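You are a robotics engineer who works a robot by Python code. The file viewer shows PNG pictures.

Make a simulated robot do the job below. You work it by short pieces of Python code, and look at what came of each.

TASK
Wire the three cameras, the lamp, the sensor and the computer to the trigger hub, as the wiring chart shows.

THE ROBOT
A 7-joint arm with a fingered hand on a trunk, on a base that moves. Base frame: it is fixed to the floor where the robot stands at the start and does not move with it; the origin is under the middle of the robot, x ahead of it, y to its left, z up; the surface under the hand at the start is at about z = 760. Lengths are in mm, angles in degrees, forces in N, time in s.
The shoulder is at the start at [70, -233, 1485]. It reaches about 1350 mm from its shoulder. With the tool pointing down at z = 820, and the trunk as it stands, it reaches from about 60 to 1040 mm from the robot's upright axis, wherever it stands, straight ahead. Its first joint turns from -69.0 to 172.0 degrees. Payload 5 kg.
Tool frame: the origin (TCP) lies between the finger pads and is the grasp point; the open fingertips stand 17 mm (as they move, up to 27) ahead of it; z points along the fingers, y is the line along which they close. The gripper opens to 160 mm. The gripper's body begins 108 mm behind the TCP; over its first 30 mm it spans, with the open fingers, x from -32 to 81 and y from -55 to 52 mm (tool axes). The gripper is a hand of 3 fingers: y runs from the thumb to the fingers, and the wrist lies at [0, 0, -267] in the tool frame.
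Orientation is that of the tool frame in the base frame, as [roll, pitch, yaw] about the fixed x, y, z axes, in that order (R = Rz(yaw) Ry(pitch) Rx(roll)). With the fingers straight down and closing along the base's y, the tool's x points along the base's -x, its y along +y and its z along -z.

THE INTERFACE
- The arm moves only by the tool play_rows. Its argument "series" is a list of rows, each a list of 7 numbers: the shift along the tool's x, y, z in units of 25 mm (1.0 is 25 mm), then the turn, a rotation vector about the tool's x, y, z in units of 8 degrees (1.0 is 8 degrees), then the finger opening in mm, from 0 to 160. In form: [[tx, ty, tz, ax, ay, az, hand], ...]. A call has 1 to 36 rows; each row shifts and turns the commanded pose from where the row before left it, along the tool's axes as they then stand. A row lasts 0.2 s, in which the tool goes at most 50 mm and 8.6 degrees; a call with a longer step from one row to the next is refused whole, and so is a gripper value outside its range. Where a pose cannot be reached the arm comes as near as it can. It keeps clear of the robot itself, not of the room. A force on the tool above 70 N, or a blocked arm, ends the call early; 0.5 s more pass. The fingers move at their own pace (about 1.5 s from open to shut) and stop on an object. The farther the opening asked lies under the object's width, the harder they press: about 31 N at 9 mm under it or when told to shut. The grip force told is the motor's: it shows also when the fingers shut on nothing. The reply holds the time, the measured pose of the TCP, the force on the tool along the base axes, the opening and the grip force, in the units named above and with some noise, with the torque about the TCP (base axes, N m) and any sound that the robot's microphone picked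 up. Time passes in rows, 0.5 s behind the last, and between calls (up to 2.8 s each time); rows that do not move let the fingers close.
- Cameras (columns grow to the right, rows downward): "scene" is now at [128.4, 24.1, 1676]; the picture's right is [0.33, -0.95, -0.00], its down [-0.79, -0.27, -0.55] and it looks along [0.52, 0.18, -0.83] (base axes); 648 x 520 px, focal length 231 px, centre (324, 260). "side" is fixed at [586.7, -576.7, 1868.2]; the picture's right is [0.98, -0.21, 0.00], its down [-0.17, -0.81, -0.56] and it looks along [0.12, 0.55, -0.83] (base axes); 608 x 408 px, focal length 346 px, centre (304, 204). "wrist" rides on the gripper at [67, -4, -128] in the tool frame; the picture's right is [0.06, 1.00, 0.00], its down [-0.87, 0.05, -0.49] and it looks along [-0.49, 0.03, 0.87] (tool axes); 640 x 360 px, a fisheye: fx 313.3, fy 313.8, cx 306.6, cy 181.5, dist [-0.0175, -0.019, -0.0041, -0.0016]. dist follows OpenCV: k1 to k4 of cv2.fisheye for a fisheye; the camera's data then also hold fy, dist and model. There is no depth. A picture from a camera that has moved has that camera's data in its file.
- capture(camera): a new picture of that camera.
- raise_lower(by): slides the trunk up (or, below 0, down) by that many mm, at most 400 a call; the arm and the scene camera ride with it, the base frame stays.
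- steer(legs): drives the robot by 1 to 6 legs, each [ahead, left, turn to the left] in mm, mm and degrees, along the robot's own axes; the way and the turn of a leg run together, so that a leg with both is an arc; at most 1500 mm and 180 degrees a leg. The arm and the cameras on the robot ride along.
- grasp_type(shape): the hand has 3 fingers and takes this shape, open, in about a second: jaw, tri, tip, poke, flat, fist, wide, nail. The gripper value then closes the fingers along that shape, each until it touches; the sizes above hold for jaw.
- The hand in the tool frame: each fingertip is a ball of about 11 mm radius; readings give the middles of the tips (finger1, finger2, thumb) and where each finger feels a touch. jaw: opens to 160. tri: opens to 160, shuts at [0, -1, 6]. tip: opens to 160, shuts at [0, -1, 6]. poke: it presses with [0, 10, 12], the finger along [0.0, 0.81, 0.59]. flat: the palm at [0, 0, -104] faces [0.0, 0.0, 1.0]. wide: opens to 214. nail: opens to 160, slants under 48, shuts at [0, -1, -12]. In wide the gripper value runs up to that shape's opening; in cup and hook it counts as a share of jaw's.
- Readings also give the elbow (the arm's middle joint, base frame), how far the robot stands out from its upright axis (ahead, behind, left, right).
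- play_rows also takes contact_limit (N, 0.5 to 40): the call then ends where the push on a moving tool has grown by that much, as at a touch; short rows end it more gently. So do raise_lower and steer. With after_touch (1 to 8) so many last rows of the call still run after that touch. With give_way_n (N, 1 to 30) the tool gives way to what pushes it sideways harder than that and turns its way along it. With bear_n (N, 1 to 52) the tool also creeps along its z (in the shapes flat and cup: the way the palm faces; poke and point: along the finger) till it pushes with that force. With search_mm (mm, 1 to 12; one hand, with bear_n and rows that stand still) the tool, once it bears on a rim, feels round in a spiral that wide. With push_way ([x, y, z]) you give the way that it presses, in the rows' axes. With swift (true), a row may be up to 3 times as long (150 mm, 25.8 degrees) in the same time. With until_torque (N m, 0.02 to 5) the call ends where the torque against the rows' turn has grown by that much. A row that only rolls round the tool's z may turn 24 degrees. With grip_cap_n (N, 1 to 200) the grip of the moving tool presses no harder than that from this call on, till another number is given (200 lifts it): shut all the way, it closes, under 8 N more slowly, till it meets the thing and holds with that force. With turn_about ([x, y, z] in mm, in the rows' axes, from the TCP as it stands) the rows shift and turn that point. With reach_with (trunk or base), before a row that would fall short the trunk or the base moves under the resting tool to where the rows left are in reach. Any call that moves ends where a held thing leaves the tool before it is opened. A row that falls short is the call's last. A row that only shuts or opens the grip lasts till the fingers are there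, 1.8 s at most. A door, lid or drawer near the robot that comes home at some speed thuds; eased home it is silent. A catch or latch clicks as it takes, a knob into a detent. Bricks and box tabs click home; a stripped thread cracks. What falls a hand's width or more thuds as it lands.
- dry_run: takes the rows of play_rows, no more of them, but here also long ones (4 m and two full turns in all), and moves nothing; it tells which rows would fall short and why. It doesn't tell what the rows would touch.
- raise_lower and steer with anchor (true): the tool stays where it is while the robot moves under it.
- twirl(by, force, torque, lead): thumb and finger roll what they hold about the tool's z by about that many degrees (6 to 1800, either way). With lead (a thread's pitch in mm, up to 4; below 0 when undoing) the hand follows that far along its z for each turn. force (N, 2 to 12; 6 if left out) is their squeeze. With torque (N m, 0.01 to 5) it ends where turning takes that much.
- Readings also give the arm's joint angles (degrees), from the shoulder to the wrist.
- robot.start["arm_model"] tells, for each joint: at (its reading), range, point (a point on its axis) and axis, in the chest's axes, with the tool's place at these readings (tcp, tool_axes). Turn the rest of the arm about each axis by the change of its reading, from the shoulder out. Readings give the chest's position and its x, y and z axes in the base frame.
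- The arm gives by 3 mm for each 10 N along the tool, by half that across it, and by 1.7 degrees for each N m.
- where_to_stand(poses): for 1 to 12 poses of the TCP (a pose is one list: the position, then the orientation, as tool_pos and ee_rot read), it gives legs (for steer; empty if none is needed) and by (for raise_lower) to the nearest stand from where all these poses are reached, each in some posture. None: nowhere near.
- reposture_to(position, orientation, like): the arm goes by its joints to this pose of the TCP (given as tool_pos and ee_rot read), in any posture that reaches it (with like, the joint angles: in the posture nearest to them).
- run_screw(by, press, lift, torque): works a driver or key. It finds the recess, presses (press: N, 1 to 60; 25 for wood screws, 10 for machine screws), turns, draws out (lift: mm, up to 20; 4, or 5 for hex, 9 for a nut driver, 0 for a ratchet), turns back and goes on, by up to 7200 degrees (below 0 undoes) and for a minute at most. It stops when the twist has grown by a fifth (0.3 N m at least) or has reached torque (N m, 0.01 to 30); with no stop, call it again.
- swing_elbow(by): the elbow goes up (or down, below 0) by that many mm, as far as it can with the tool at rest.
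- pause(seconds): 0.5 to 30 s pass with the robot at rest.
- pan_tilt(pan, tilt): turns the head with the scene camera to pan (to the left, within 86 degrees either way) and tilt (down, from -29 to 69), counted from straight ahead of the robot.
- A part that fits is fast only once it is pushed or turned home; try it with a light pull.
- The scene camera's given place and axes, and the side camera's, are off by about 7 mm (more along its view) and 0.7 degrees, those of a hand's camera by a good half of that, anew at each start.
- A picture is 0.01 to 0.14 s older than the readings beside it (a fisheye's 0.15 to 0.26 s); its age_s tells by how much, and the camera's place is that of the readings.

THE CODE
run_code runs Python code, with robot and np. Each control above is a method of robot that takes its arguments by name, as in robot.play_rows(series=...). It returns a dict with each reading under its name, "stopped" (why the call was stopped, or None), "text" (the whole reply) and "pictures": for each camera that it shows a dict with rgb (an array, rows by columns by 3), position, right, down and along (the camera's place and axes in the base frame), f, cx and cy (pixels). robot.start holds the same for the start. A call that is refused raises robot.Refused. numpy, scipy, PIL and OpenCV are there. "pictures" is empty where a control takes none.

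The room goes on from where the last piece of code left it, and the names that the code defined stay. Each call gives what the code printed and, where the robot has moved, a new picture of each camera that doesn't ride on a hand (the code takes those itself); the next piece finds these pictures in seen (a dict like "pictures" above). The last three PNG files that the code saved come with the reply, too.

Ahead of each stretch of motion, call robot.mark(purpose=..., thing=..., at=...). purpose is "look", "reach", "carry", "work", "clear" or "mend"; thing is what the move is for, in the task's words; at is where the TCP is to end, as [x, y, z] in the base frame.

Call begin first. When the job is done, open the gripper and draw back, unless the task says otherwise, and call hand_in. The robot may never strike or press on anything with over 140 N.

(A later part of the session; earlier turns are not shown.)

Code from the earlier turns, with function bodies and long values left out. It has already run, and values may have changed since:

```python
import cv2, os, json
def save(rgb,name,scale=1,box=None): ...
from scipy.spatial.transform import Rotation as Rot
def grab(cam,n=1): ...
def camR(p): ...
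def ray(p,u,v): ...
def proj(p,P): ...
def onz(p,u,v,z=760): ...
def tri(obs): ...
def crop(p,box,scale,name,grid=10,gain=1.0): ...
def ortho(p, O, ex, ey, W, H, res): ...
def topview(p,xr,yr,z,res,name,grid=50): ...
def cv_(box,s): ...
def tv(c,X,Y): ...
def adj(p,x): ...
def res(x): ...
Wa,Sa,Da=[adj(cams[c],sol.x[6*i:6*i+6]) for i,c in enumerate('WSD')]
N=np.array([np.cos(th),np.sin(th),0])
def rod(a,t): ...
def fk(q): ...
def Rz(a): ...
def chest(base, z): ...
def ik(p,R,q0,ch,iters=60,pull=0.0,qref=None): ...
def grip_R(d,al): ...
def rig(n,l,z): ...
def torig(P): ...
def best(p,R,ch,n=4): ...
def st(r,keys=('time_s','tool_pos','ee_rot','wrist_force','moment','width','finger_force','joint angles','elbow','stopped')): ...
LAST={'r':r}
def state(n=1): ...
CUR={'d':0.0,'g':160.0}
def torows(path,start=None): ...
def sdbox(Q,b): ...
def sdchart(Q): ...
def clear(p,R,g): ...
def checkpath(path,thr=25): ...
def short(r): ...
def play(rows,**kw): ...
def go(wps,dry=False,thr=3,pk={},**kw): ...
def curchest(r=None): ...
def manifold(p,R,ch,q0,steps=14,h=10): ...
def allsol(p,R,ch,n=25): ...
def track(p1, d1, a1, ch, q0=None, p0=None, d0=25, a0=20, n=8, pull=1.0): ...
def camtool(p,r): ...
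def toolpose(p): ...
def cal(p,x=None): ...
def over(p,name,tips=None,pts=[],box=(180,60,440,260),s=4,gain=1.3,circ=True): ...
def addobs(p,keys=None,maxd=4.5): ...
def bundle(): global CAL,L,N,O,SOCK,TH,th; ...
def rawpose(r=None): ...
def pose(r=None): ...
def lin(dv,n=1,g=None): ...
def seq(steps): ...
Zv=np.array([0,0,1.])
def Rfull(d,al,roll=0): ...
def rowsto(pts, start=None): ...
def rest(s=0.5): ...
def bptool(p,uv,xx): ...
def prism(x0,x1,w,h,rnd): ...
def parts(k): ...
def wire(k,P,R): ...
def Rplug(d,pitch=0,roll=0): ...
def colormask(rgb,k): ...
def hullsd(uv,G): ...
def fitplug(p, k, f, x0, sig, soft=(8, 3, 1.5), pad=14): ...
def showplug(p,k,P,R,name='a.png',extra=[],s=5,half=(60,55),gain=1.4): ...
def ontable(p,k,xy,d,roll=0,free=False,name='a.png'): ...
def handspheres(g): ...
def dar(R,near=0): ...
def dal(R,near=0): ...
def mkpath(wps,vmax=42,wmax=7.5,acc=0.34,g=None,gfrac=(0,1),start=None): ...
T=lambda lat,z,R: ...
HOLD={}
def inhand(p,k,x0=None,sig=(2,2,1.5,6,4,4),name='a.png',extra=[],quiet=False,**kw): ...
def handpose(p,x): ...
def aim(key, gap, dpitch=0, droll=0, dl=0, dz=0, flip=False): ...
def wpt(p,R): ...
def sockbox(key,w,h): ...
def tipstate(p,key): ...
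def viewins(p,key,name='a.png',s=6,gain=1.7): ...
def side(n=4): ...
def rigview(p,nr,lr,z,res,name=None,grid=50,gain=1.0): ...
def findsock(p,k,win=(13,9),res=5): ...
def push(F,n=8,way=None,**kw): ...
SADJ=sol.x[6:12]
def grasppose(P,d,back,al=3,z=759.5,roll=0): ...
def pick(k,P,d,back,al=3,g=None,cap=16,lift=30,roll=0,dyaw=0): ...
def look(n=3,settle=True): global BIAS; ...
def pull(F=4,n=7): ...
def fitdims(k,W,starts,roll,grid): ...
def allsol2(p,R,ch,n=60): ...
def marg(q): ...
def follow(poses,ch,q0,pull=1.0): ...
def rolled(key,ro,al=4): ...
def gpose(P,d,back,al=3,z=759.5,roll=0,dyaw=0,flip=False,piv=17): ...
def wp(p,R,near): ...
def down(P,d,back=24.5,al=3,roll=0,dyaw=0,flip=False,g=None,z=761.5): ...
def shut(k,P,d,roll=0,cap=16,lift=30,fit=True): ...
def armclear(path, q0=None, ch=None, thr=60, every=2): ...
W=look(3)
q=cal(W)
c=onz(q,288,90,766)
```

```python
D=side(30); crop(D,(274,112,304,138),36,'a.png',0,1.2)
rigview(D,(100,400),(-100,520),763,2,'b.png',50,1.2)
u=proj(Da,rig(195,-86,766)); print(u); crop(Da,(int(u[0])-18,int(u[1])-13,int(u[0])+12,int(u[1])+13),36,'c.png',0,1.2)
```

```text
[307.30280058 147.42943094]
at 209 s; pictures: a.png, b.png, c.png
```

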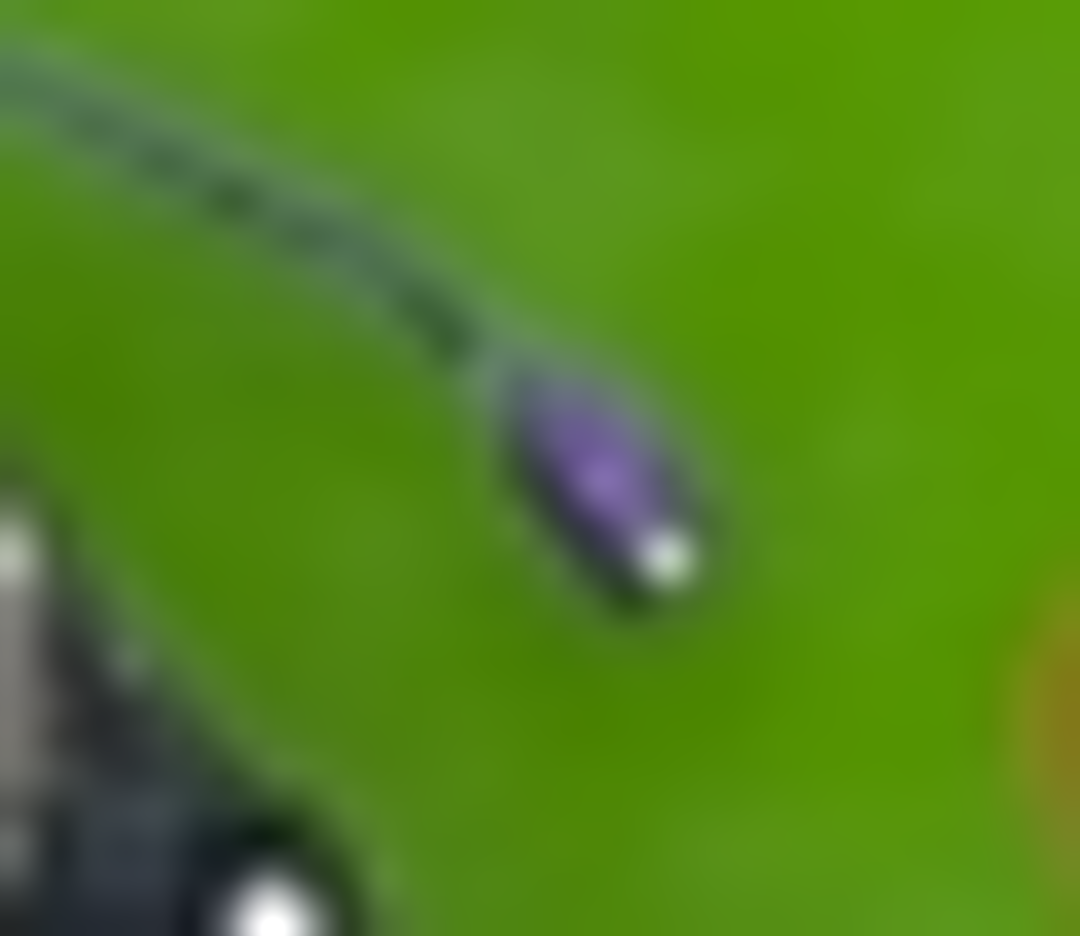

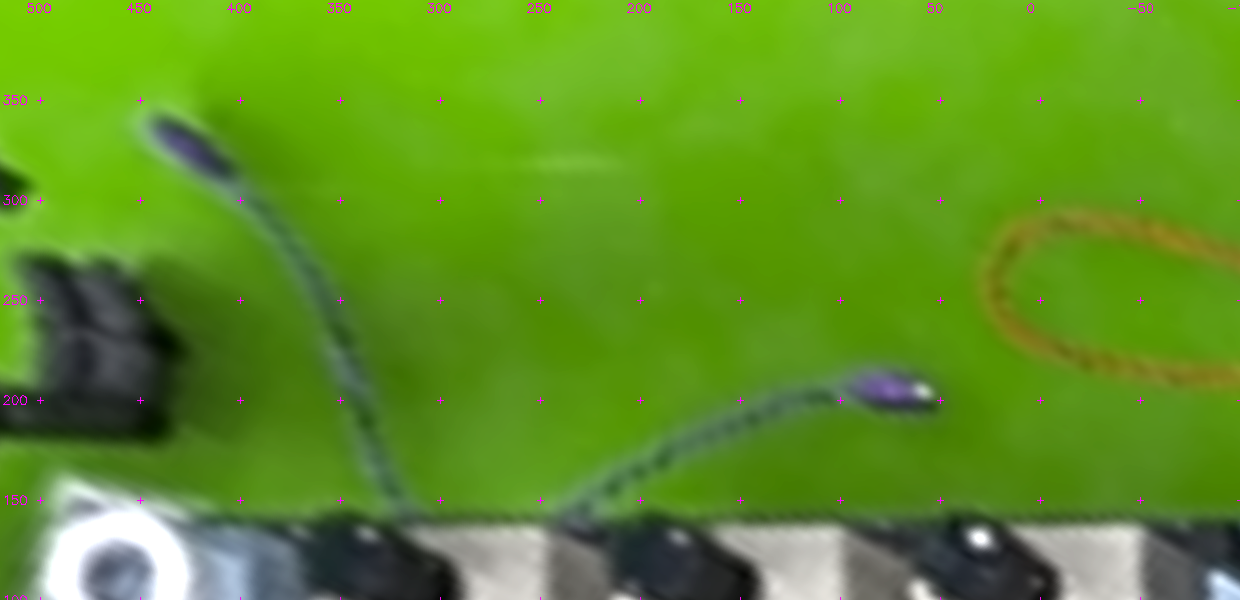

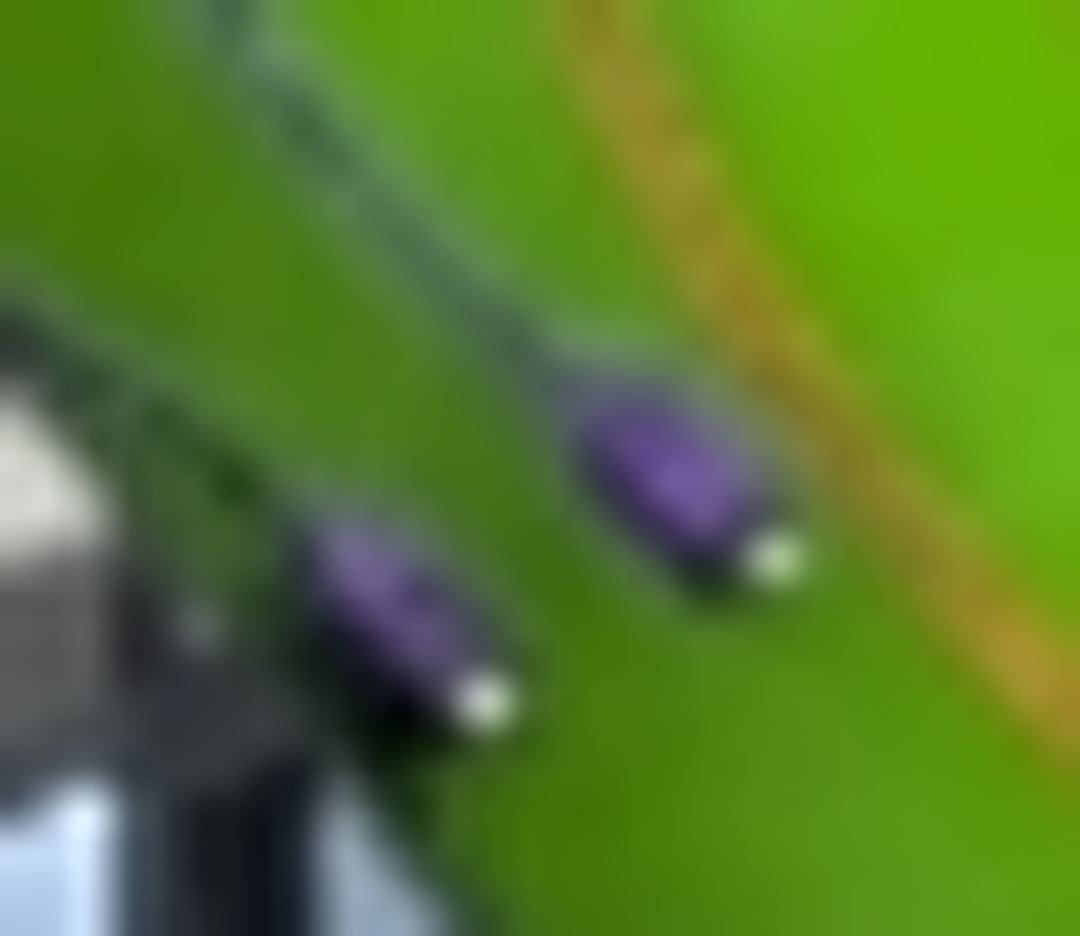

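```python
import time
t0=time.time()
def ev(bn,bl,hd,z,key='SEN',ro=-90):
    b=rig(bn,bl,0); c=chest((b[0],b[1],hd),z); p,R=rolled(key,ro)
    best=None
    for s in ([60,29,-101,70,-38,-107,-18],[40,20,-60,80,-10,-90,-60],[80,20,-130,80,-50,-90,20]):
        M=manifold(p,R,c,np.array(s,float),steps=8,h=12)
        for q,P in M:
            if best is None or marg(q)>marg(best[0]): best=(q,P,len(M))
        if M: break
    return best
for bn,bl in[(-720,350),(-620,350),(-720,500),(-620,500),(-620,650)]:
  for hd in(-50,-30,-10,10):
    for z in(1300,1485):
        o=ev(bn,bl,hd,z)
        print(bn,bl,hd,z,None if o is None else (o[0].round(),round(marg(o[0])),torig(o[1][3]).round(),o[2]))
print(time.time()-t0)
p,R=rolled('SEN',-90)
print(robot.where_to_stand(poses=[[*map(float,p),*map(float,Rot.from_matrix(R).as_euler('xyz',degrees=True))]]))
```

```text
-720 350 -50 1300 None
-720 350 -50 1485 None
-720 350 -30 1300 None
-720 350 -30 1485 (array([  61.,  -10., -120.,   51.,    4., -105.,  -57.]), 10, array([-447., -129., 1206.]), 14)
-720 350 -10 1300 None
-720 350 -10 1485 None
-720 350 10 1300 None
-720 350 10 1485 None
-620 350 -50 1300 (array([  74.,  -17., -119.,   78.,    3., -114.,  -64.]), 1, array([-462., -205., 1136.]), 6)
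-620 350 -50 1485 (array([  60.,  -22., -125.,   56.,  -14., -105.,  -41.]), 1, array([-442., -120., 1213.]), 6)
-620 350 -30 1300 None
-620 350 -30 1485 None
-620 350 -10 1300 None
-620 350 -10 1485 None
-620 350 10 1300 None
-620 350 10 1485 None
-720 500 -50 1300 None
-720 500 -50 1485 None
-720 500 -30 1300 (array([  74.,    2., -112.,   66.,    3., -103.,  -66.]), 12, array([-496., -109., 1137.]), 15)
-720 500 -30 1485 (array([  62.,   -7., -120.,   41.,    8.,  -92.,  -61.]), 16, array([-465.,   -5., 1209.]), 15)
-720 500 -10 1300 (array([  74.,   28., -110.,   81.,    4., -111.,  -64.]), 4, array([-463., -183., 1152.]), 10)
-720 500 -10 1485 (array([  63.,   19., -112.,   61.,   -2., -103.,  -49.]), 12, array([-435., -108., 1230.]), 15)
-720 500 10 1300 None
-720 500 10 1485 (array([  58.,   44., -105.,   74.,    4., -109.,  -50.]), 6, array([-398., -162., 1249.]), 13)
-620 500 -50 1300 (array([  75.,  -12., -116.,   69.,   -5., -100.,  -58.]), 11, array([-496.,  -86., 1146.]), 15)
-620 500 -50 1485 (array([  61.,  -20., -130.,   44.,   10.,  -90.,  -61.]), 3, array([-458.,    9., 1217.]), 11)
-620 500 -30 1300 (array([  76.,   12., -114.,   82.,   -0., -110.,  -60.]), 5, array([-467., -168., 1155.]), 12)
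-620 500 -30 1485 (array([  65.,    4., -120.,   63.,   -4., -102.,  -46.]), 13, array([-432.,  -96., 1237.]), 15)
-620 500 -10 1300 None
-620 500 -10 1485 (array([  64.,   28., -115.,   76.,   -2., -110.,  -45.]), 5, array([-397., -167., 1248.]), 11)
-620 500 10 1300 None
-620 500 10 1485 None
-620 650 -50 1300 (array([  73.,  -11., -118.,   51.,   20.,  -83.,  -81.]), 12, array([-505.,   66., 1125.]), 15)
-620 650 -50 1485 None
-620 650 -30 1300 (array([  77.,   10., -106.,   63.,  -59.,  -93.,   -9.]), 22, array([-451.,  -10., 1162.]), 15)
-620 650 -30 1485 (array([  60.,    4., -118.,   41.,   41.,  -81.,  -90.]), 27, array([-450.,   75., 1188.]), 17)
-620 650 -10 1300 (array([  77.,   41., -114.,   85.,   -0., -102.,  -56.]), 13, array([-468., -100., 1188.]), 15)
-620 650 -10 1485 (array([  65.,   25., -109.,   56.,  -61.,  -93.,    7.]), 22, array([-372.,   -3., 1254.]), 16)
-620 650 10 1300 (array([  73.,   67., -112.,   95.,    0., -105.,  -53.]), 10, array([-440., -128., 1216.]), 14)
-620 650 10 1485 (array([  58.,   56., -109.,   77.,   -0., -100.,  -41.]), 15, array([-383.,  -78., 1291.]), 15)
6.630366802215576
{'stopped': None, 'text': 'legs: []\nby: 0.0', 'legs': [], 'by': 0.0, 'pictures': {}}
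at 209 s; pictures: scene, side
```

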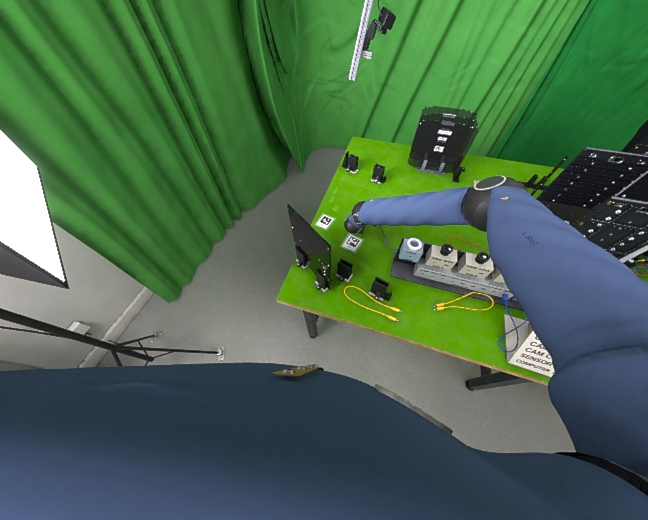

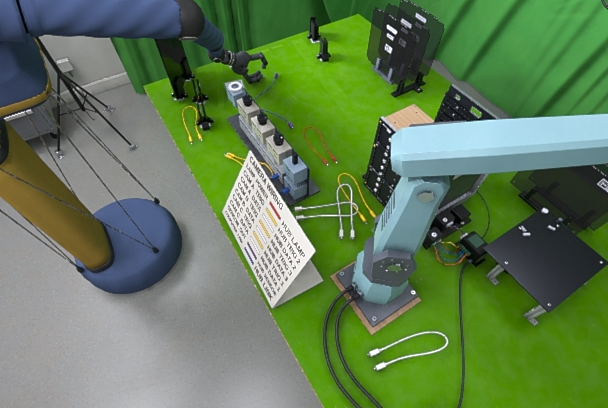

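```python
S=grab('scene',6); Sx=adj(S,SADJ)
for uv in[(220,352),(157,335),(311,334),(470,384)]: print('scene',uv,torig(onz(Sx,*uv,10)).round())
for uv in[(108,107),(133,147),(60,153)]: print('side',uv,torig(onz(D,*uv,10)).round())
print('base',torig(np.array([-187.5,528.2,0])).round())
save(S['rgb'],'a.png',2); save(D['rgb'],'b.png',3,(0,0,330,300)); save(Da['rgb'],'c.png',3,(0,0,330,408))
```

```text
scene (220, 352) [-490. 1181.   10.]
scene (157, 335) [-527. 1676.   10.]
scene (311, 334) [-186.  626.   10.]
scene (470, 384) [-177. -439.   10.]
side (108, 107) [-534. 1713.   10.]
side (133, 147) [-493. 1180.   10.]
side (60, 153) [-953. 1396.   10.]
base [-722.  351.    0.]
at 209 s; pictures: a.png, b.png, c.png
```

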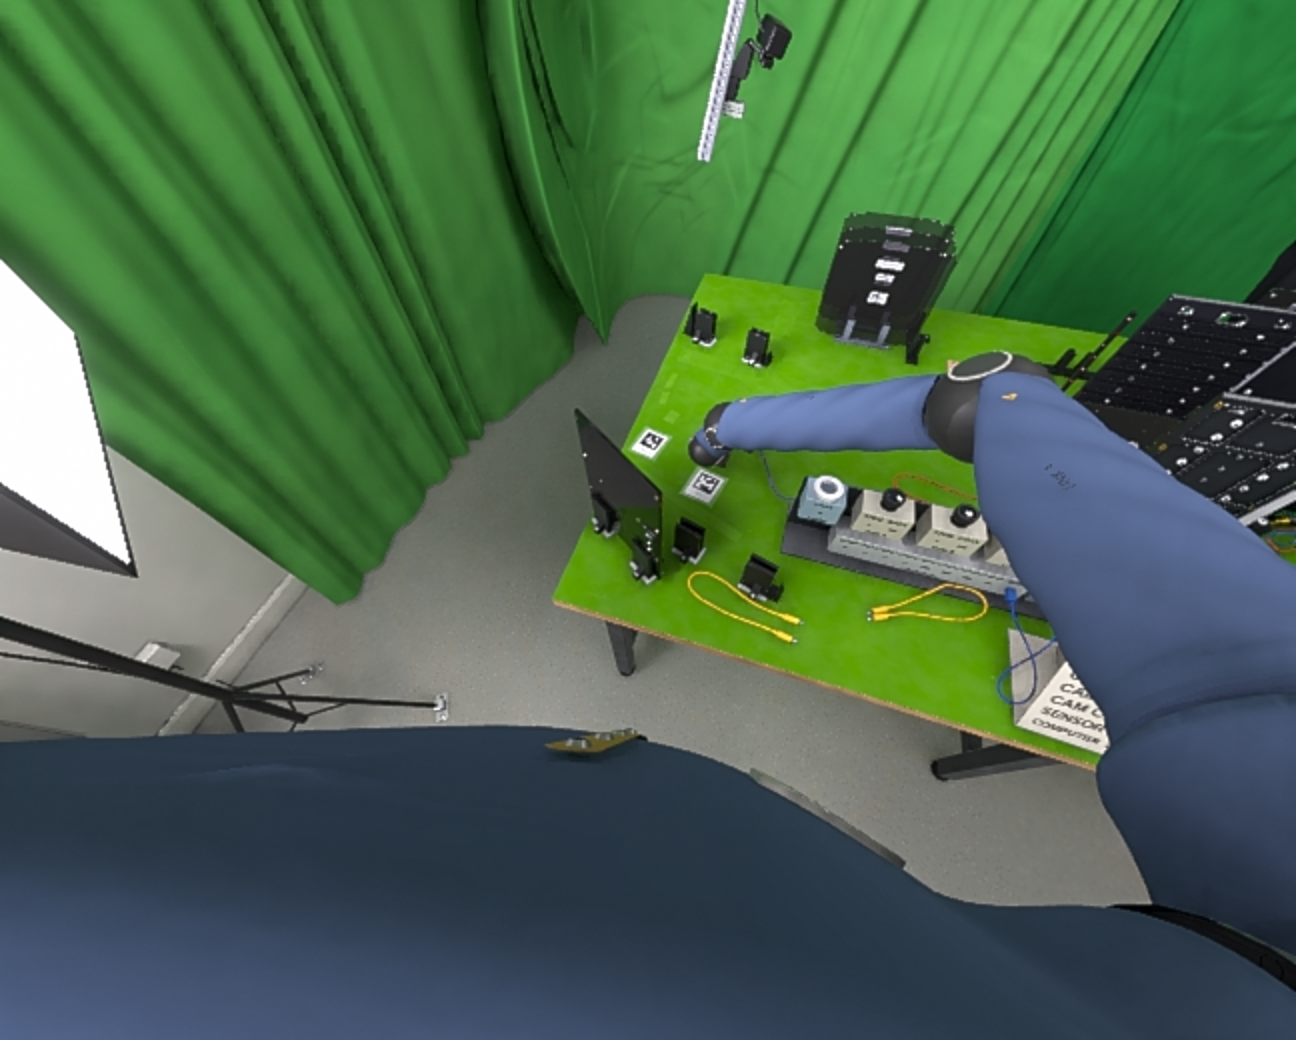

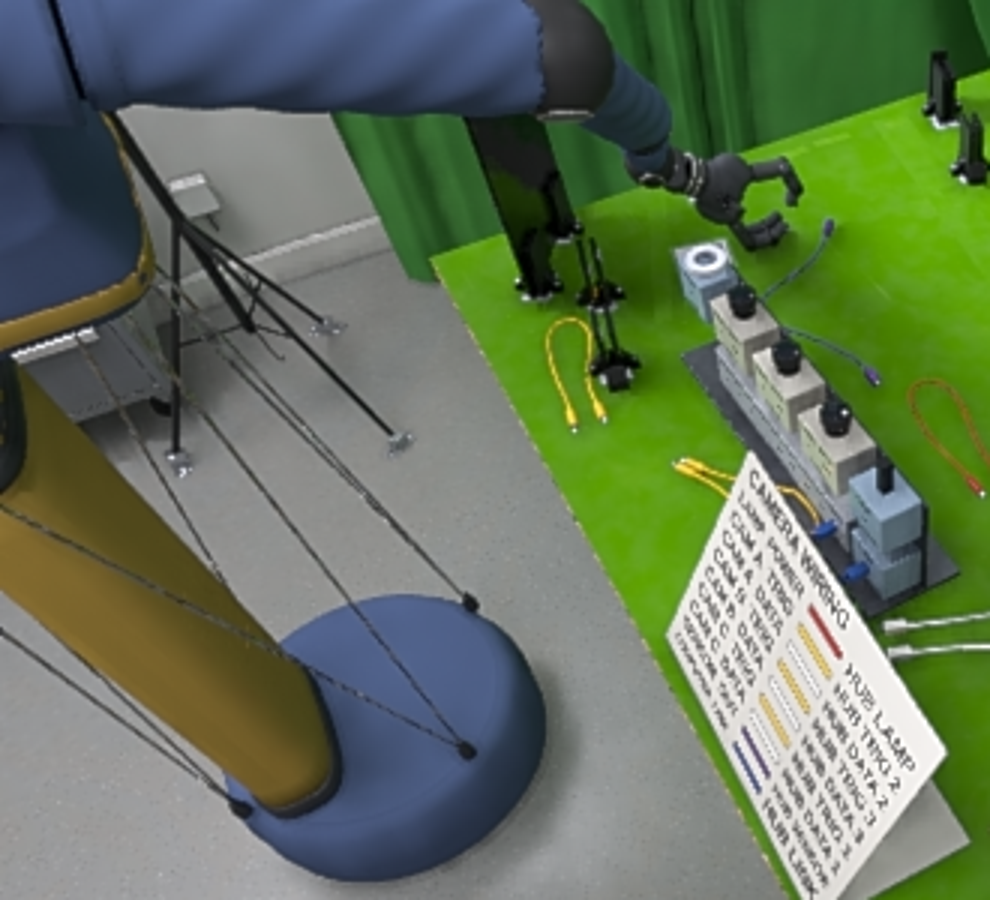

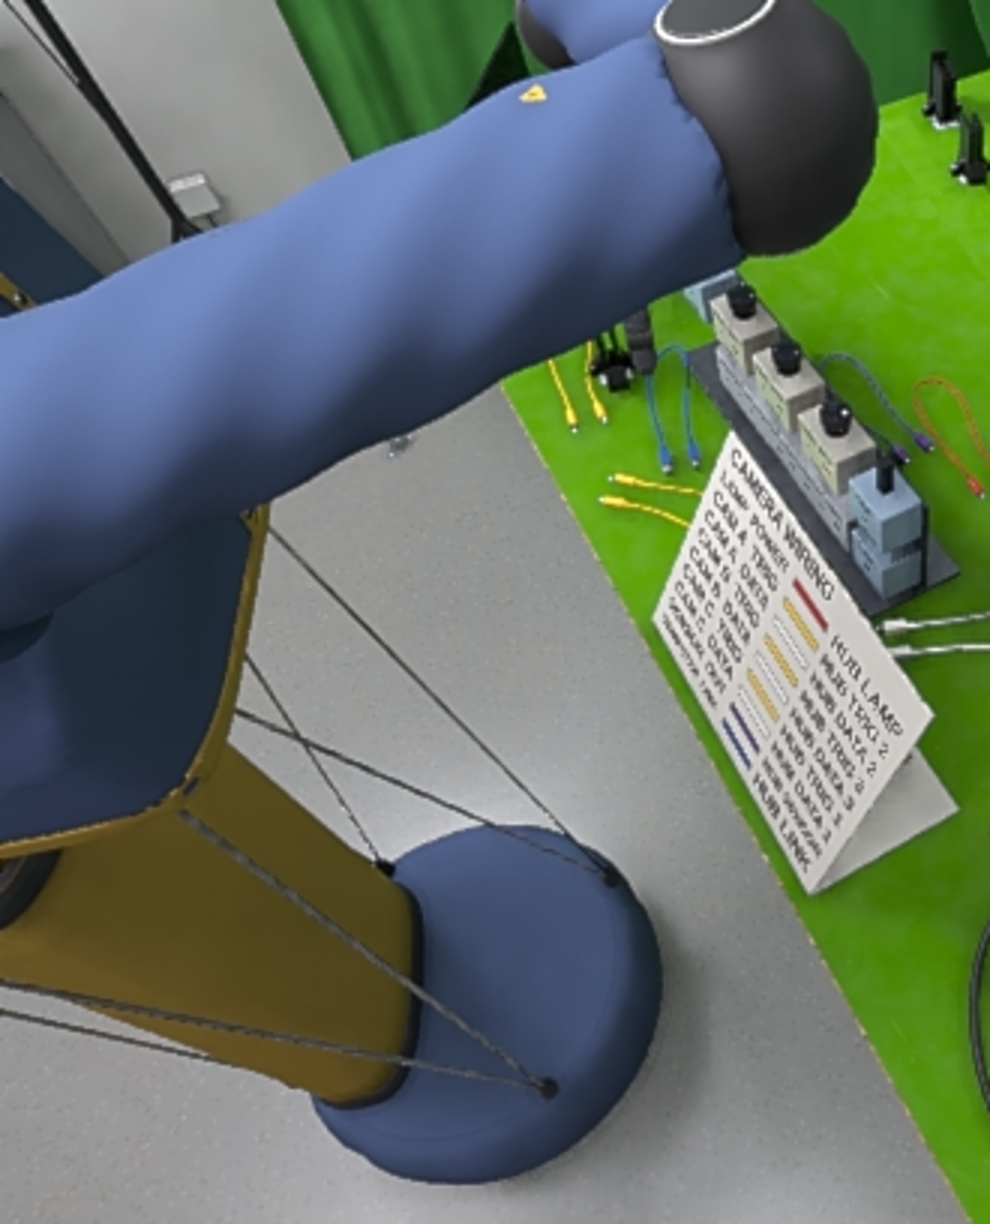

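```python
P,d=ontable(W,'purple',(773.4,957),66.3,roll=90,name=None)
pg,Rg=gpose(P,d,25.5,4.5,784)
p,R=pose()
wps=[(p+Zv*28+N*8,98,3,-46),wp(pg+Zv*18,Rg,66)[:3]+(-8,),wp(pg,Rg,66)]
go(wps,dry=True); armclear(mkpath(wps))
for st in[(-660,630,-12,1485),(-640,620,-15,1485),(-660,600,-20,1485),(-680,600,-15,1530)]:
    o=ev(*st); print(st,o[0].round(),marg(o[0]).round(),torig(o[1][3]).round())
```

```text
purple mid [773.4 956.9  66.3] front [778.9 969.3 766.5] rms 0.105
near: {'plate': (15, 0)}
11 rows (not run)
would fall short: row 11 (row 11: the arm is stretched; short by 3.0 mm and 1.0 degrees; the last pose is in reach with the trunk moved by -50.0 mm; with reach_with the robot looks for a place from which the rows are in reach)
fingertips at the last pose, as now bent (base frame): [[740.0, 940.0, 788.0], [751.0, 968.0, 789.0], [785.0, 936.0, 789.0]]
arm near: {'plate': (35, 0)} ik err 13.1 q [  56.  -15.   -7.   20.    0.  -72. -121.] elbow [-184.  262. 1212.]
(-660, 630, -12, 1485) [  66.   18. -112.   49.  -59.  -90.    5.] 25.0 [-378.   15. 1252.]
(-640, 620, -15, 1485) [  65.   16. -111.   51.  -60.  -92.    6.] 23.0 [-380.    3. 1248.]
(-660, 600, -20, 1485) [  66.    7. -115.   45.  -56.  -89.    2.] 26.0 [-387.   22. 1247.]
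(-680, 600, -15, 1530) [  63.    8. -118.   38.  -50.  -85.    0.] 29.0 [-374.   49. 1265.]
at 209 s; pictures: scene, side
```

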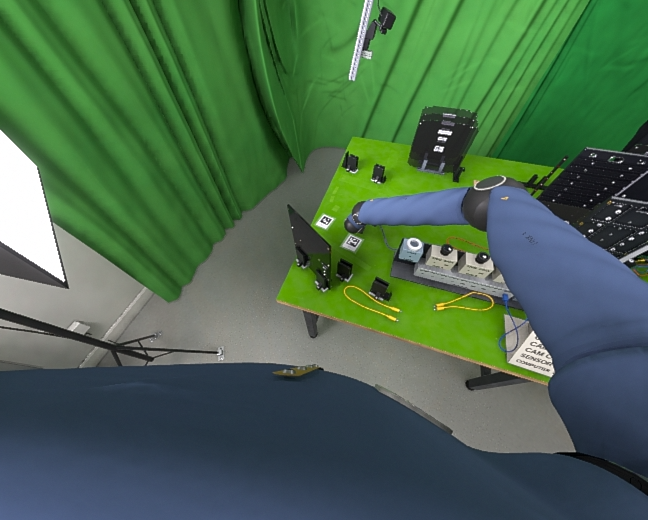

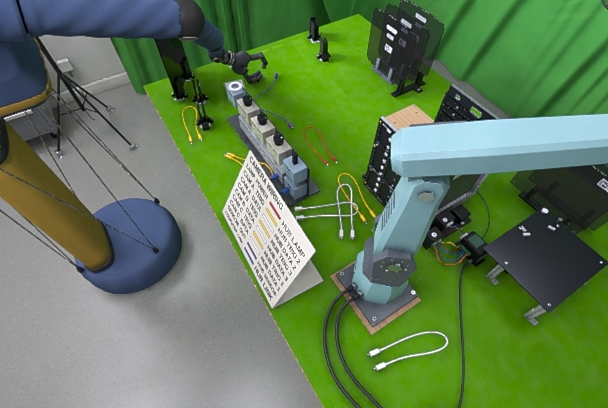

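```python
def drive(bn,bl,hd,anchor=True):
    x,y,h=LAST['r']['robot x, y, heading']; b=rig(bn,bl,0); dv=Rz(h).T@(b-np.array([x,y,0])); dh=hd-h
    a=np.radians(dh)
    if abs(a)>1e-3:
        M=np.array([[np.sin(a),-(1-np.cos(a))],[1-np.cos(a),np.sin(a)]])/a; v=np.linalg.solve(M,dv[:2])
    else: v=dv[:2]
    r=robot.steer(legs=[[float(v[0]),float(v[1]),float(dh)]],anchor=anchor); LAST['r']=r
    CUR['d']=dal(pose(r)[1],CUR['d'])[0]; short(r); x,y,h=r['robot x, y, heading']; print('base',torig(np.array([x,y,0]))[:2].round(),h); return r
robot.mark(purpose='reach',thing='purple plug',at=[float(v) for v in pg-Zv*24])
wps=[(p+Zv*26+N*6,98,3,-47),(pg+Zv*32-N*16,70,4.5,-6)]
r=go(wps)
r=drive(-650,600,19.5)
```

```text
near: {'plate': (14, 0)}
t212.0 pos[750.  942.7 806.3] rig[301.3 419.2 806.3] d70.2 al4.5 roll-6.4 F(n,l,z)[ 0.8 -0.3  0.1] M[-0.07, -0.02, 0.01] w23.0 ff0.1 q[ 67 -11 -50   8 -55 -44 -57] el[ 385  639 1293] 
   > joints allow a turn about the tool's z of: [230.0, -110.0]
t217.5 pos[748.2 938.6 806.7] rig[298.2 415.9 806.7] d70.1 al4.7 roll-6.7 F(n,l,z)[-0.1  0.7  0.1] M[0.0, 0.02, -0.05] w23.0 ff0.3 q[ 54  19 -52  55 -77 -44 -35] el[ 415  597 1187] 
base [-651.  603.] 19.4
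at 218 s; pictures: scene, side
```

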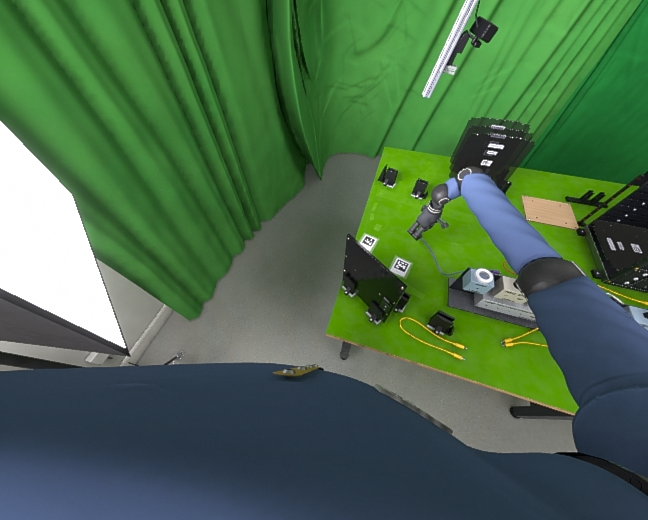

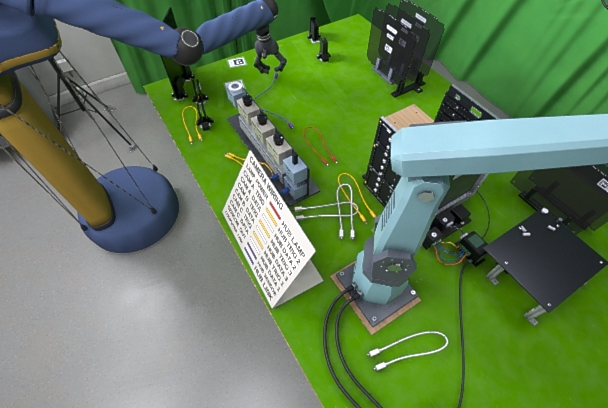

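```python
W=look(3); P,d=ontable(W,'purple',(773.4,957),66.3,roll=90,name='a.png')
pg,Rg=gpose(P,d,25.5,4.5,783)
r=go([wp(pg,Rg,66)],g=22)
W=look(3); P,d=ontable(W,'purple',(P-Rplug(d)[:,0]*13.5)[:2],d,roll=90,name='a.png')
r=down(P,d,25.5,4.5)
if pose()[0][2]<763:
    r=shut('purple',P,d,90)
    W=look(3); x=inhand(W,'purple',[-26,-0.5,-6,-2,4.5,90],sig=(3,2,1.2,10,2,3)); HOLD['x']=x
else: W=look(3)
save(np.clip(W['rgb']*1.3,0,255),'b.png',2)
```

```text
purple mid [770.5 956.   67.3] front [775.7 968.5 766.5] rms 0.094
t219.6 pos[765.5 944.  783.9] rig[316.2 415.1 783.9] d67.1 al4.7 roll-0.0 F(n,l,z)[-0.1 -0.6  0.1] M[0.03, 0.01, 0.0] w23.0 ff0.1 q[ 57  15 -51  41 -75 -39 -40] el[ 422  644 1202] 
   > joints allow a turn about the tool's z of: [360.0, -180.0]
purple mid [771.2 955.5  66.8] front [776.5 967.9 766.5] rms 0.114
t221.4 pos[765.6 947.  761.9] rig[317.4 417.8 761.9] d67.1 al4.7 roll-0.0 F(n,l,z)[ 0.4 -0.3 -0.4] M[0.0, -0.01, -0.01] w23.0 ff0.1 q[ 57  14 -52  38 -72 -38 -43] el[ 418  652 1200] 
   > joints allow a turn about the tool's z of: [360.0, -180.0]
t222.2 pos[766.4 946.6 759.2] rig[318.  417.1 759.2] d67.1 al4.7 roll0.1 F(n,l,z)[-0.7 -0.4  2.9] M[-0.05, 0.06, -0.03] w23.3 ff0.1 q[ 57  14 -52  38 -72 -38 -43] el[ 418  651 1201] 
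   > mean force: [0.07, -0.21, 0.91]
   > touch: [[20.9, 14.9, -2.3], -, -]
   > joints allow a turn about the tool's z of: [360.0, -180.0]
purple mid [769.4 954.9  67.1] front [774.6 967.3 766.5] rms 0.165
as on table [-24.7  -1.   -4.    0.1   4.6  90.1] z 760.5
t223.3 pos[764.4 945.3 760.5] rig[315.7 416.6 760.5] d67.1 al4.6 roll-0.0 F(n,l,z)[-0.1  0.9  3.4] M[-0.02, 0.04, 0.0] w6.9 ff5.3 q[ 57  14 -52  37 -72 -38 -43] el[ 419  654 1201] 
   > touch: [[18.2, 6.3, -4.2], [-13.7, 3.6, -12.4], [0.1, -6.8, -11.7]]
   > joints allow a turn about the tool's z of: [360.0, -180.0]
t225.1 pos[763.7 944.9 790.8] rig[314.9 416.5 790.8] d67.0 al4.2 roll0.2 F(n,l,z)[ 0.   0.3 -0.5] M[0.04, -0.03, 0.01] w4.9 ff15.5 q[ 57  15 -51  41 -76 -39 -39] el[ 424  642 1208] 
   > touch: [[12.7, 4.6, -11.4], [-14.1, 3.9, -12.5], [-1.7, -7.0, -10.1]]
   > joints allow a turn about the tool's z of: [360.0, -180.0]
[[15.5, 11.4, -13.0], [-14.5, 12.2, -10.4], [-0.4, -15.8, -12.7]]
in hand [-26.   -3.4  -2.8  -6.7   7.5  88.9] rms 0.095
at 226 s; pictures: scene, side, a.png, b.png
```

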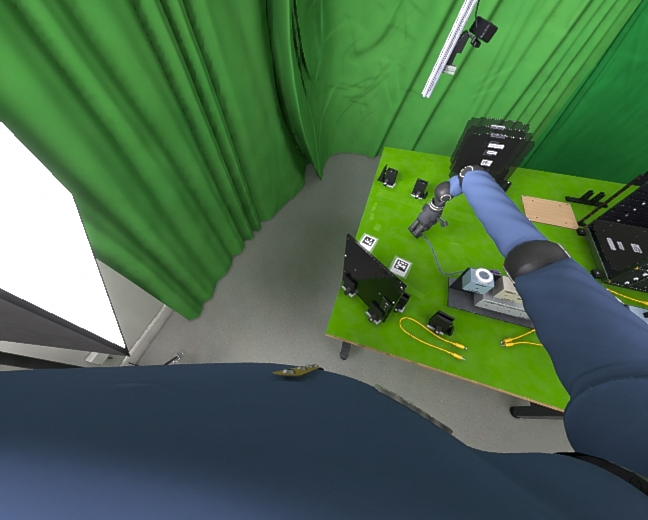

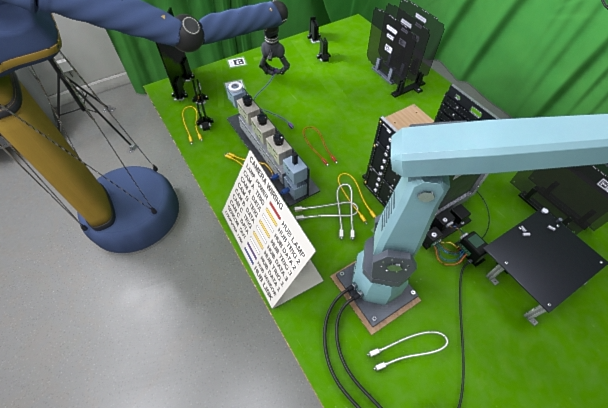

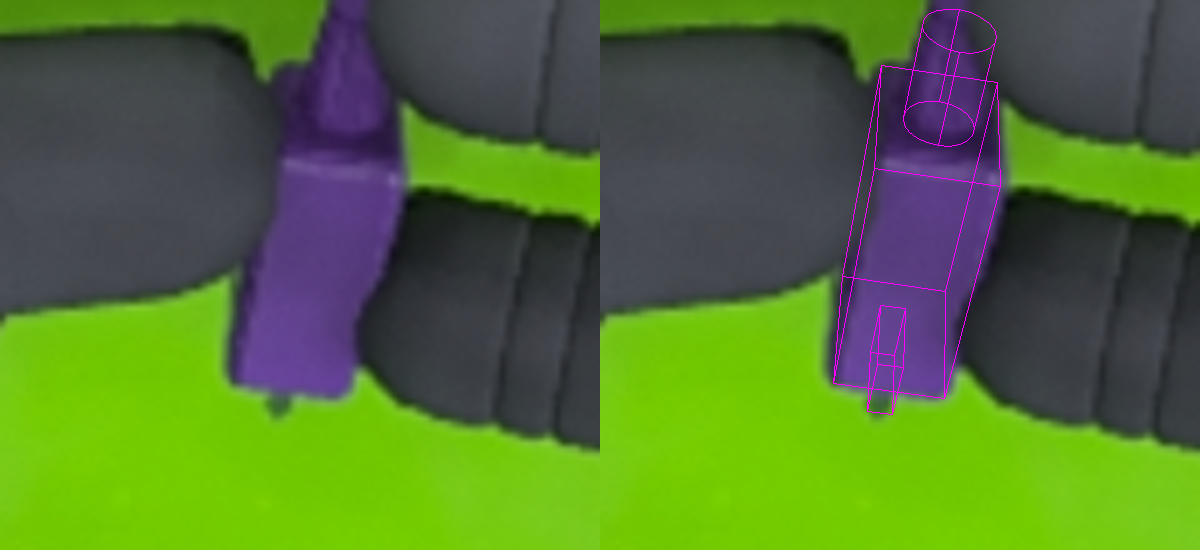

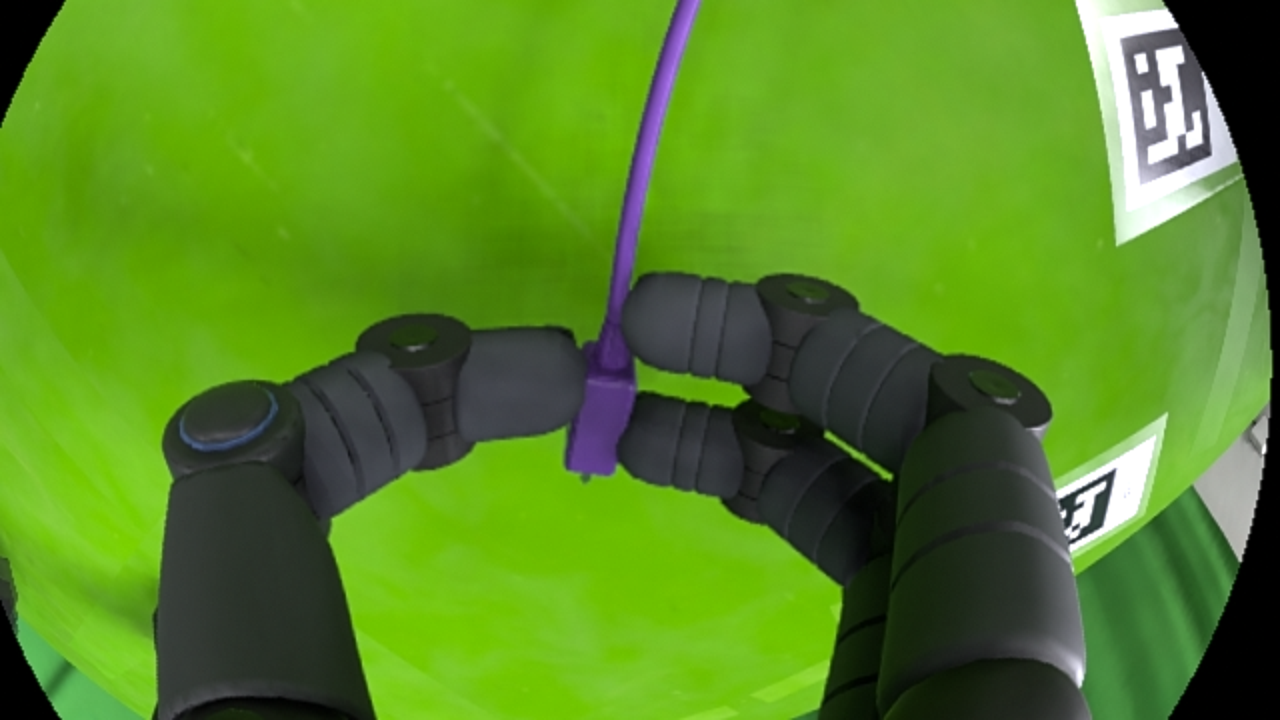

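```python
def bestq(p,R,c,seeds):
    best=None
    for s in seeds:
        q,e,P=ik(p,R,np.array(s,float),c,60,1.5)
        if e<1 and (best is None or marg(q)>marg(best[0])): best=(q,P)
    return best
seeds=[[100,30,-110,110,-60,-20,50],[70,40,-80,120,-40,-60,20]]
t0=time.time()
for st in[(-650,603,19.4,1485),(-650,603,-15,1485),(-760,580,-15,1485),(-760,540,-25,1485),(-760,600,-5,1485)]:
    b=rig(st[0],st[1],0); c=chest((b[0],b[1],st[2]),st[3]); o=ev(*st); print(st,'SEN',None if o is None else (o[0].round(),marg(o[0]).round()))
    for nm,pt in[('A',(150,290,1400)),('B',(-60,230,1400)),('C',(-205,75,1310)),('D',(-225,-90,1100))]:
        out=[]
        for d_ in(-20,20,60):
            for al in(10,30,50):
                o=bestq(rig(*pt),Rfull(d_,al,0),c,seeds); out.append('--' if o is None else '%2d'%marg(o[0]))
            out.append('|')
        print('  ',nm,' '.join(out))
print(time.time()-t0)
```

```text
(-650, 603, 19.4, 1485) SEN (array([  48.,   63.,  -99.,   81.,    2., -104.,  -42.]), np.float64(11.0))
   A  5  5  3 |  7  9 13 |  8 14 27 |
   B  0  0 -- | -- -- -- | --  4  6 |
   C -- -- -- | -- -- -- |  8  7  8 |
   D 17  8  3 | 20 15 14 | 24 26 30 |
(-650, 603, -15, 1485) SEN (array([  65.,   15., -109.,   51.,  -60.,  -94.,    5.]), np.float64(21.0))
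   A 14 14 11 | 17 21 26 | 18 26 34 |
   B 15 14 11 | 17 19 10 | 18 24 22 |
   C 11  8 -- | 12 10  2 | 13 20 19 |
   D 12 15 14 | 14 26 22 | 14 23 38 |
(-760, 580, -15, 1485) SEN (array([  58.,    6., -110.,   33.,   37.,  -84.,  -87.]), np.float64(29.0))
   A  2 10 10 |  8 21 27 |  8 25 34 |
   B 15 14 11 | 17 21 23 | 18 25 34 |
   C 13 13 10 | 15 19 12 | 16 22 27 |
   D 13 16 22 | 15 25 28 | 16 24 37 |
(-760, 540, -25, 1485) SEN (array([  60.,   -7., -116.,   29.,   10.,  -84.,  -63.]), np.float64(16.0))
   A -- -- -- | --  9 18 | -- 11 23 |
   B 16 16 12 | 20 23 27 | 21 28 35 |
   C 17 16 13 | 18 22 14 | 19 26 29 |
   D 16 17 20 | 18 26 29 | 18 26 36 |
(-760, 600, -5, 1485) SEN (array([  65.,   15., -111.,   38.,  -54.,  -84.,   -0.]), np.float64(30.0))
   A 10 11  9 | 13 19 25 | 15 23 33 |
   B 12 12  9 | 14 18 18 | 15 22 29 |
   C  9  8  6 | 10 15  8 | 11 18 24 |
   D 11 14 19 | 13 26 25 | 13 23 41 |
13.093599796295166
at 226 s; pictures: none, as the robot has not moved
```

```python
wps=[(rig(260,350,1000),62,15,0),(rig(205,300,1230),58,32,0),(rig(170,300,1410),55,40,0)]
go(wps,dry=True); armclear(mkpath(wps))
robot.mark(purpose='carry',thing='purple cable',at=[float(v) for v in rolled('SEN',-90)[0]])
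r=go(wps)
if not r['stopped']: r=drive(-760,600,-5)
D=side(4); crop(D,(120,0,400,220),4,'b.png',0,1.2)
```

```text
18 rows (not run)
every row is in reach
fingertips at the last pose, as now bent (base frame): [[644.0, 777.0, 1408.0], [657.0, 797.0, 1427.0], [673.0, 770.0, 1419.0]]
arm near: {} ik err 0.0 q [109.  63. -89. 112. -65.   4.  18.] elbow [-315. -121. 1578.]
t229.7 pos[ 666.   786.5 1408.8] rig[ 168.8  301.2 1408.8] d55.2 al40.0 roll-0.4 F(n,l,z)[-0.6  0.2  0.3] M[0.02, -0.04, -0.01] w4.5 ff15.6 q[ 94  62 -68 113 -74   0  17] el[ 374  239 1522] 
   > touch: [[12.7, 4.1, -10.3], [-14.0, 4.0, -12.3], [-1.7, -7.2, -11.7]]
   > joints allow a turn about the tool's z of: [150.0, -190.0]
t234.3 pos[ 665.9  787.  1408.9] rig[ 168.9  301.7 1408.9] d54.9 al40.3 roll-0.1 F(n,l,z)[ 0.7  0.1 -0.3] M[0.0, -0.02, 0.01] w4.5 ff16.5 q[ 96  22 -74  80 -68   2   1] el[ 256  295 1554] 
   > touch: [[12.8, 5.1, -10.2], [-14.0, 4.3, -12.1], [-2.3, -7.0, -10.7]]
base [-762.  601.] -4.8
at 237 s; pictures: scene, side, b.png
```

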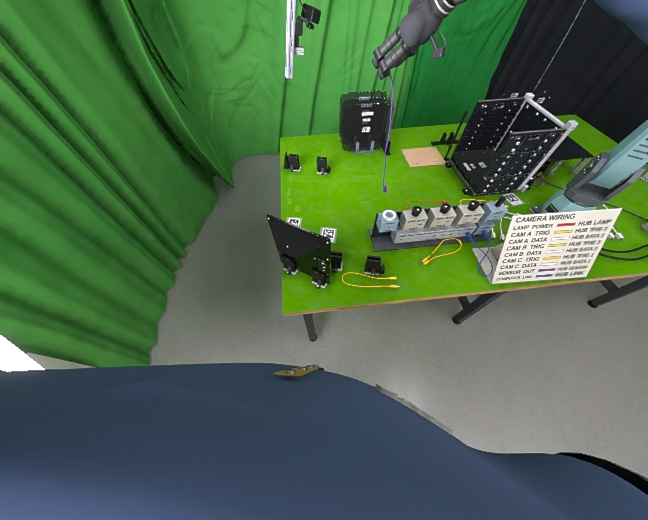

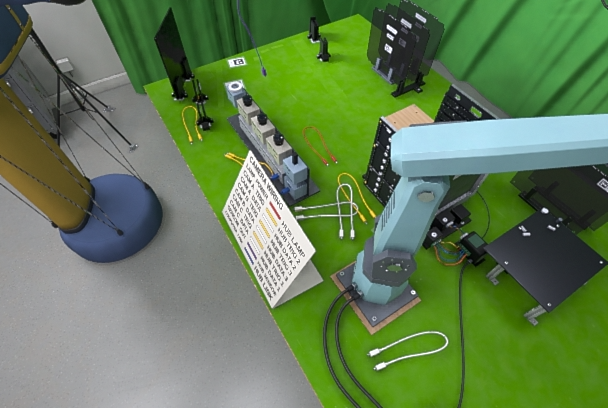

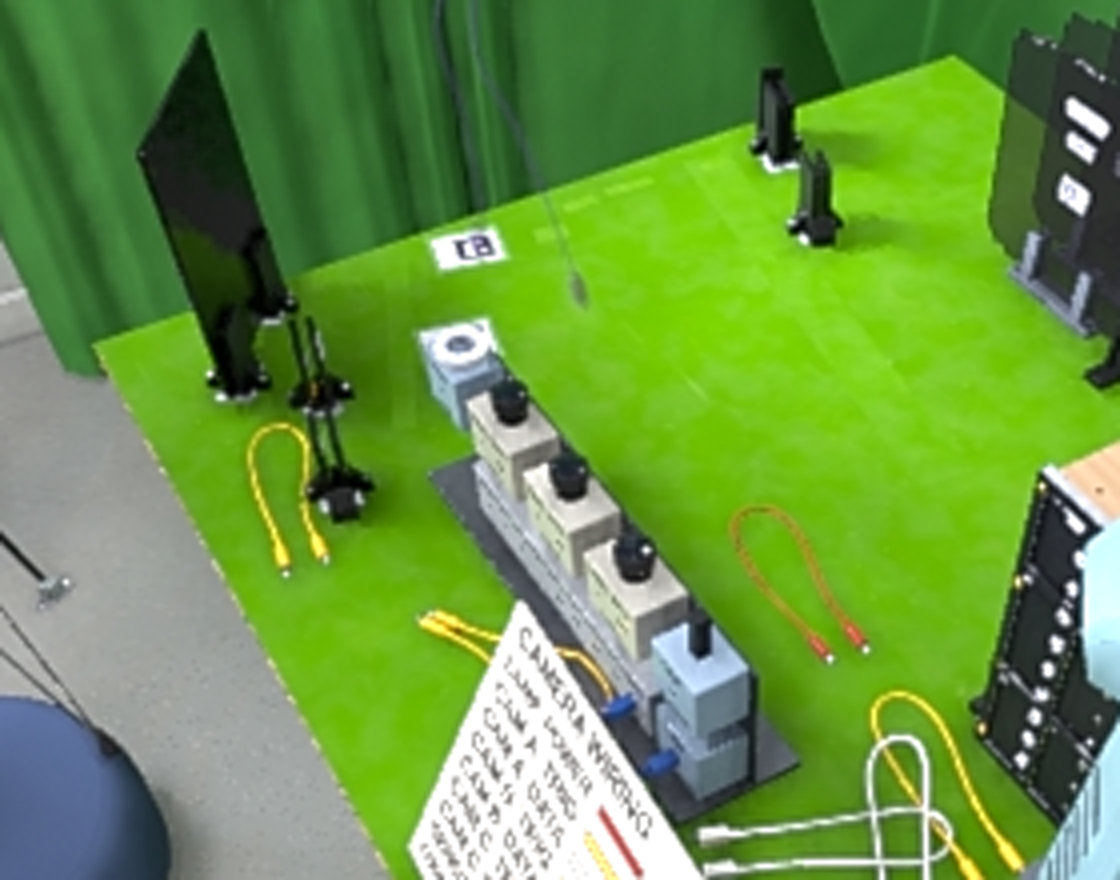

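```python
def blob(p,k,uv,rad=18):
    m,_=colormask(p['rgb'].astype(float),k); x0,y0=int(uv[0])-rad,int(uv[1])-rad; x0=max(x0,0);y0=max(y0,0)
    w=cv2.GaussianBlur(m,(0,0),1.3)[y0:y0+2*rad,x0:x0+2*rad]; j=np.unravel_index(w.argmax(),w.shape); return (x0+j[1],y0+j[0]),round(float(w.max()),2)
for i in range(6):
    Sx=adj(grab('scene',1),SADJ); Dx=side(1)
    a=blob(Sx,'purple',(386,189),14); b=blob(Dx,'purple',(264,72),22); print(a,b)
crop(Sx,(340,20,440,220),5,'a.png',0,1.2)
```

```text
((np.int64(372), np.int64(196)), 0.0) ((np.int64(248), np.int64(65)), 0.44)
((np.int64(372), np.int64(195)), 0.08) ((np.int64(250), np.int64(66)), 0.38)
((np.int64(372), np.int64(195)), 0.2) ((np.int64(250), np.int64(66)), 0.35)
((np.int64(372), np.int64(195)), 0.2) ((np.int64(250), np.int64(66)), 0.35)
((np.int64(372), np.int64(195)), 0.2) ((np.int64(250), np.int64(66)), 0.36)
((np.int64(372), np.int64(195)), 0.2) ((np.int64(250), np.int64(66)), 0.35)
at 243 s; pictures: a.png
```

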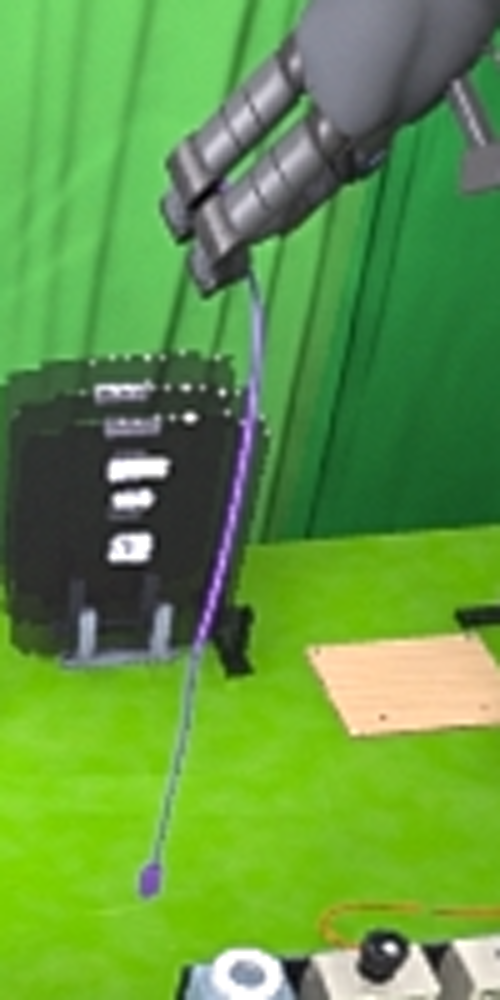

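```python
Sx=adj(grab('scene',2),SADJ); Dx=side(2)
X,e=tri([(Sx,370,196),(Dx,250,66)]); print(torig(X).round(),e,torig(pose()[0]).round())
crop(Dx,(200,0,300,100),8,'a.png',0,1.2)
wps=[(rig(10,335,1440),52,40,0),(rig(-110,260,1430),50,38,0),(rig(-175,110,1330),48,33,0)]
go(wps,dry=True,vmax=30,acc=0.15); armclear(mkpath(wps))
```

```text
[132. 278. 970.] [array([-0.1, -0.3]), array([-0.1,  0.2])] [ 169.  302. 1409.]
23 rows (not run)
every row is in reach
fingertips at the last pose, as now bent (base frame): [[384.0, 482.0, 1333.0], [401.0, 501.0, 1349.0], [413.0, 472.0, 1342.0]]
arm near: {} ik err 0.0 q [108.  60. -94. 121. -63.   8.  14.] elbow [-715. -195. 1579.]
at 243 s; pictures: scene, side, a.png
```

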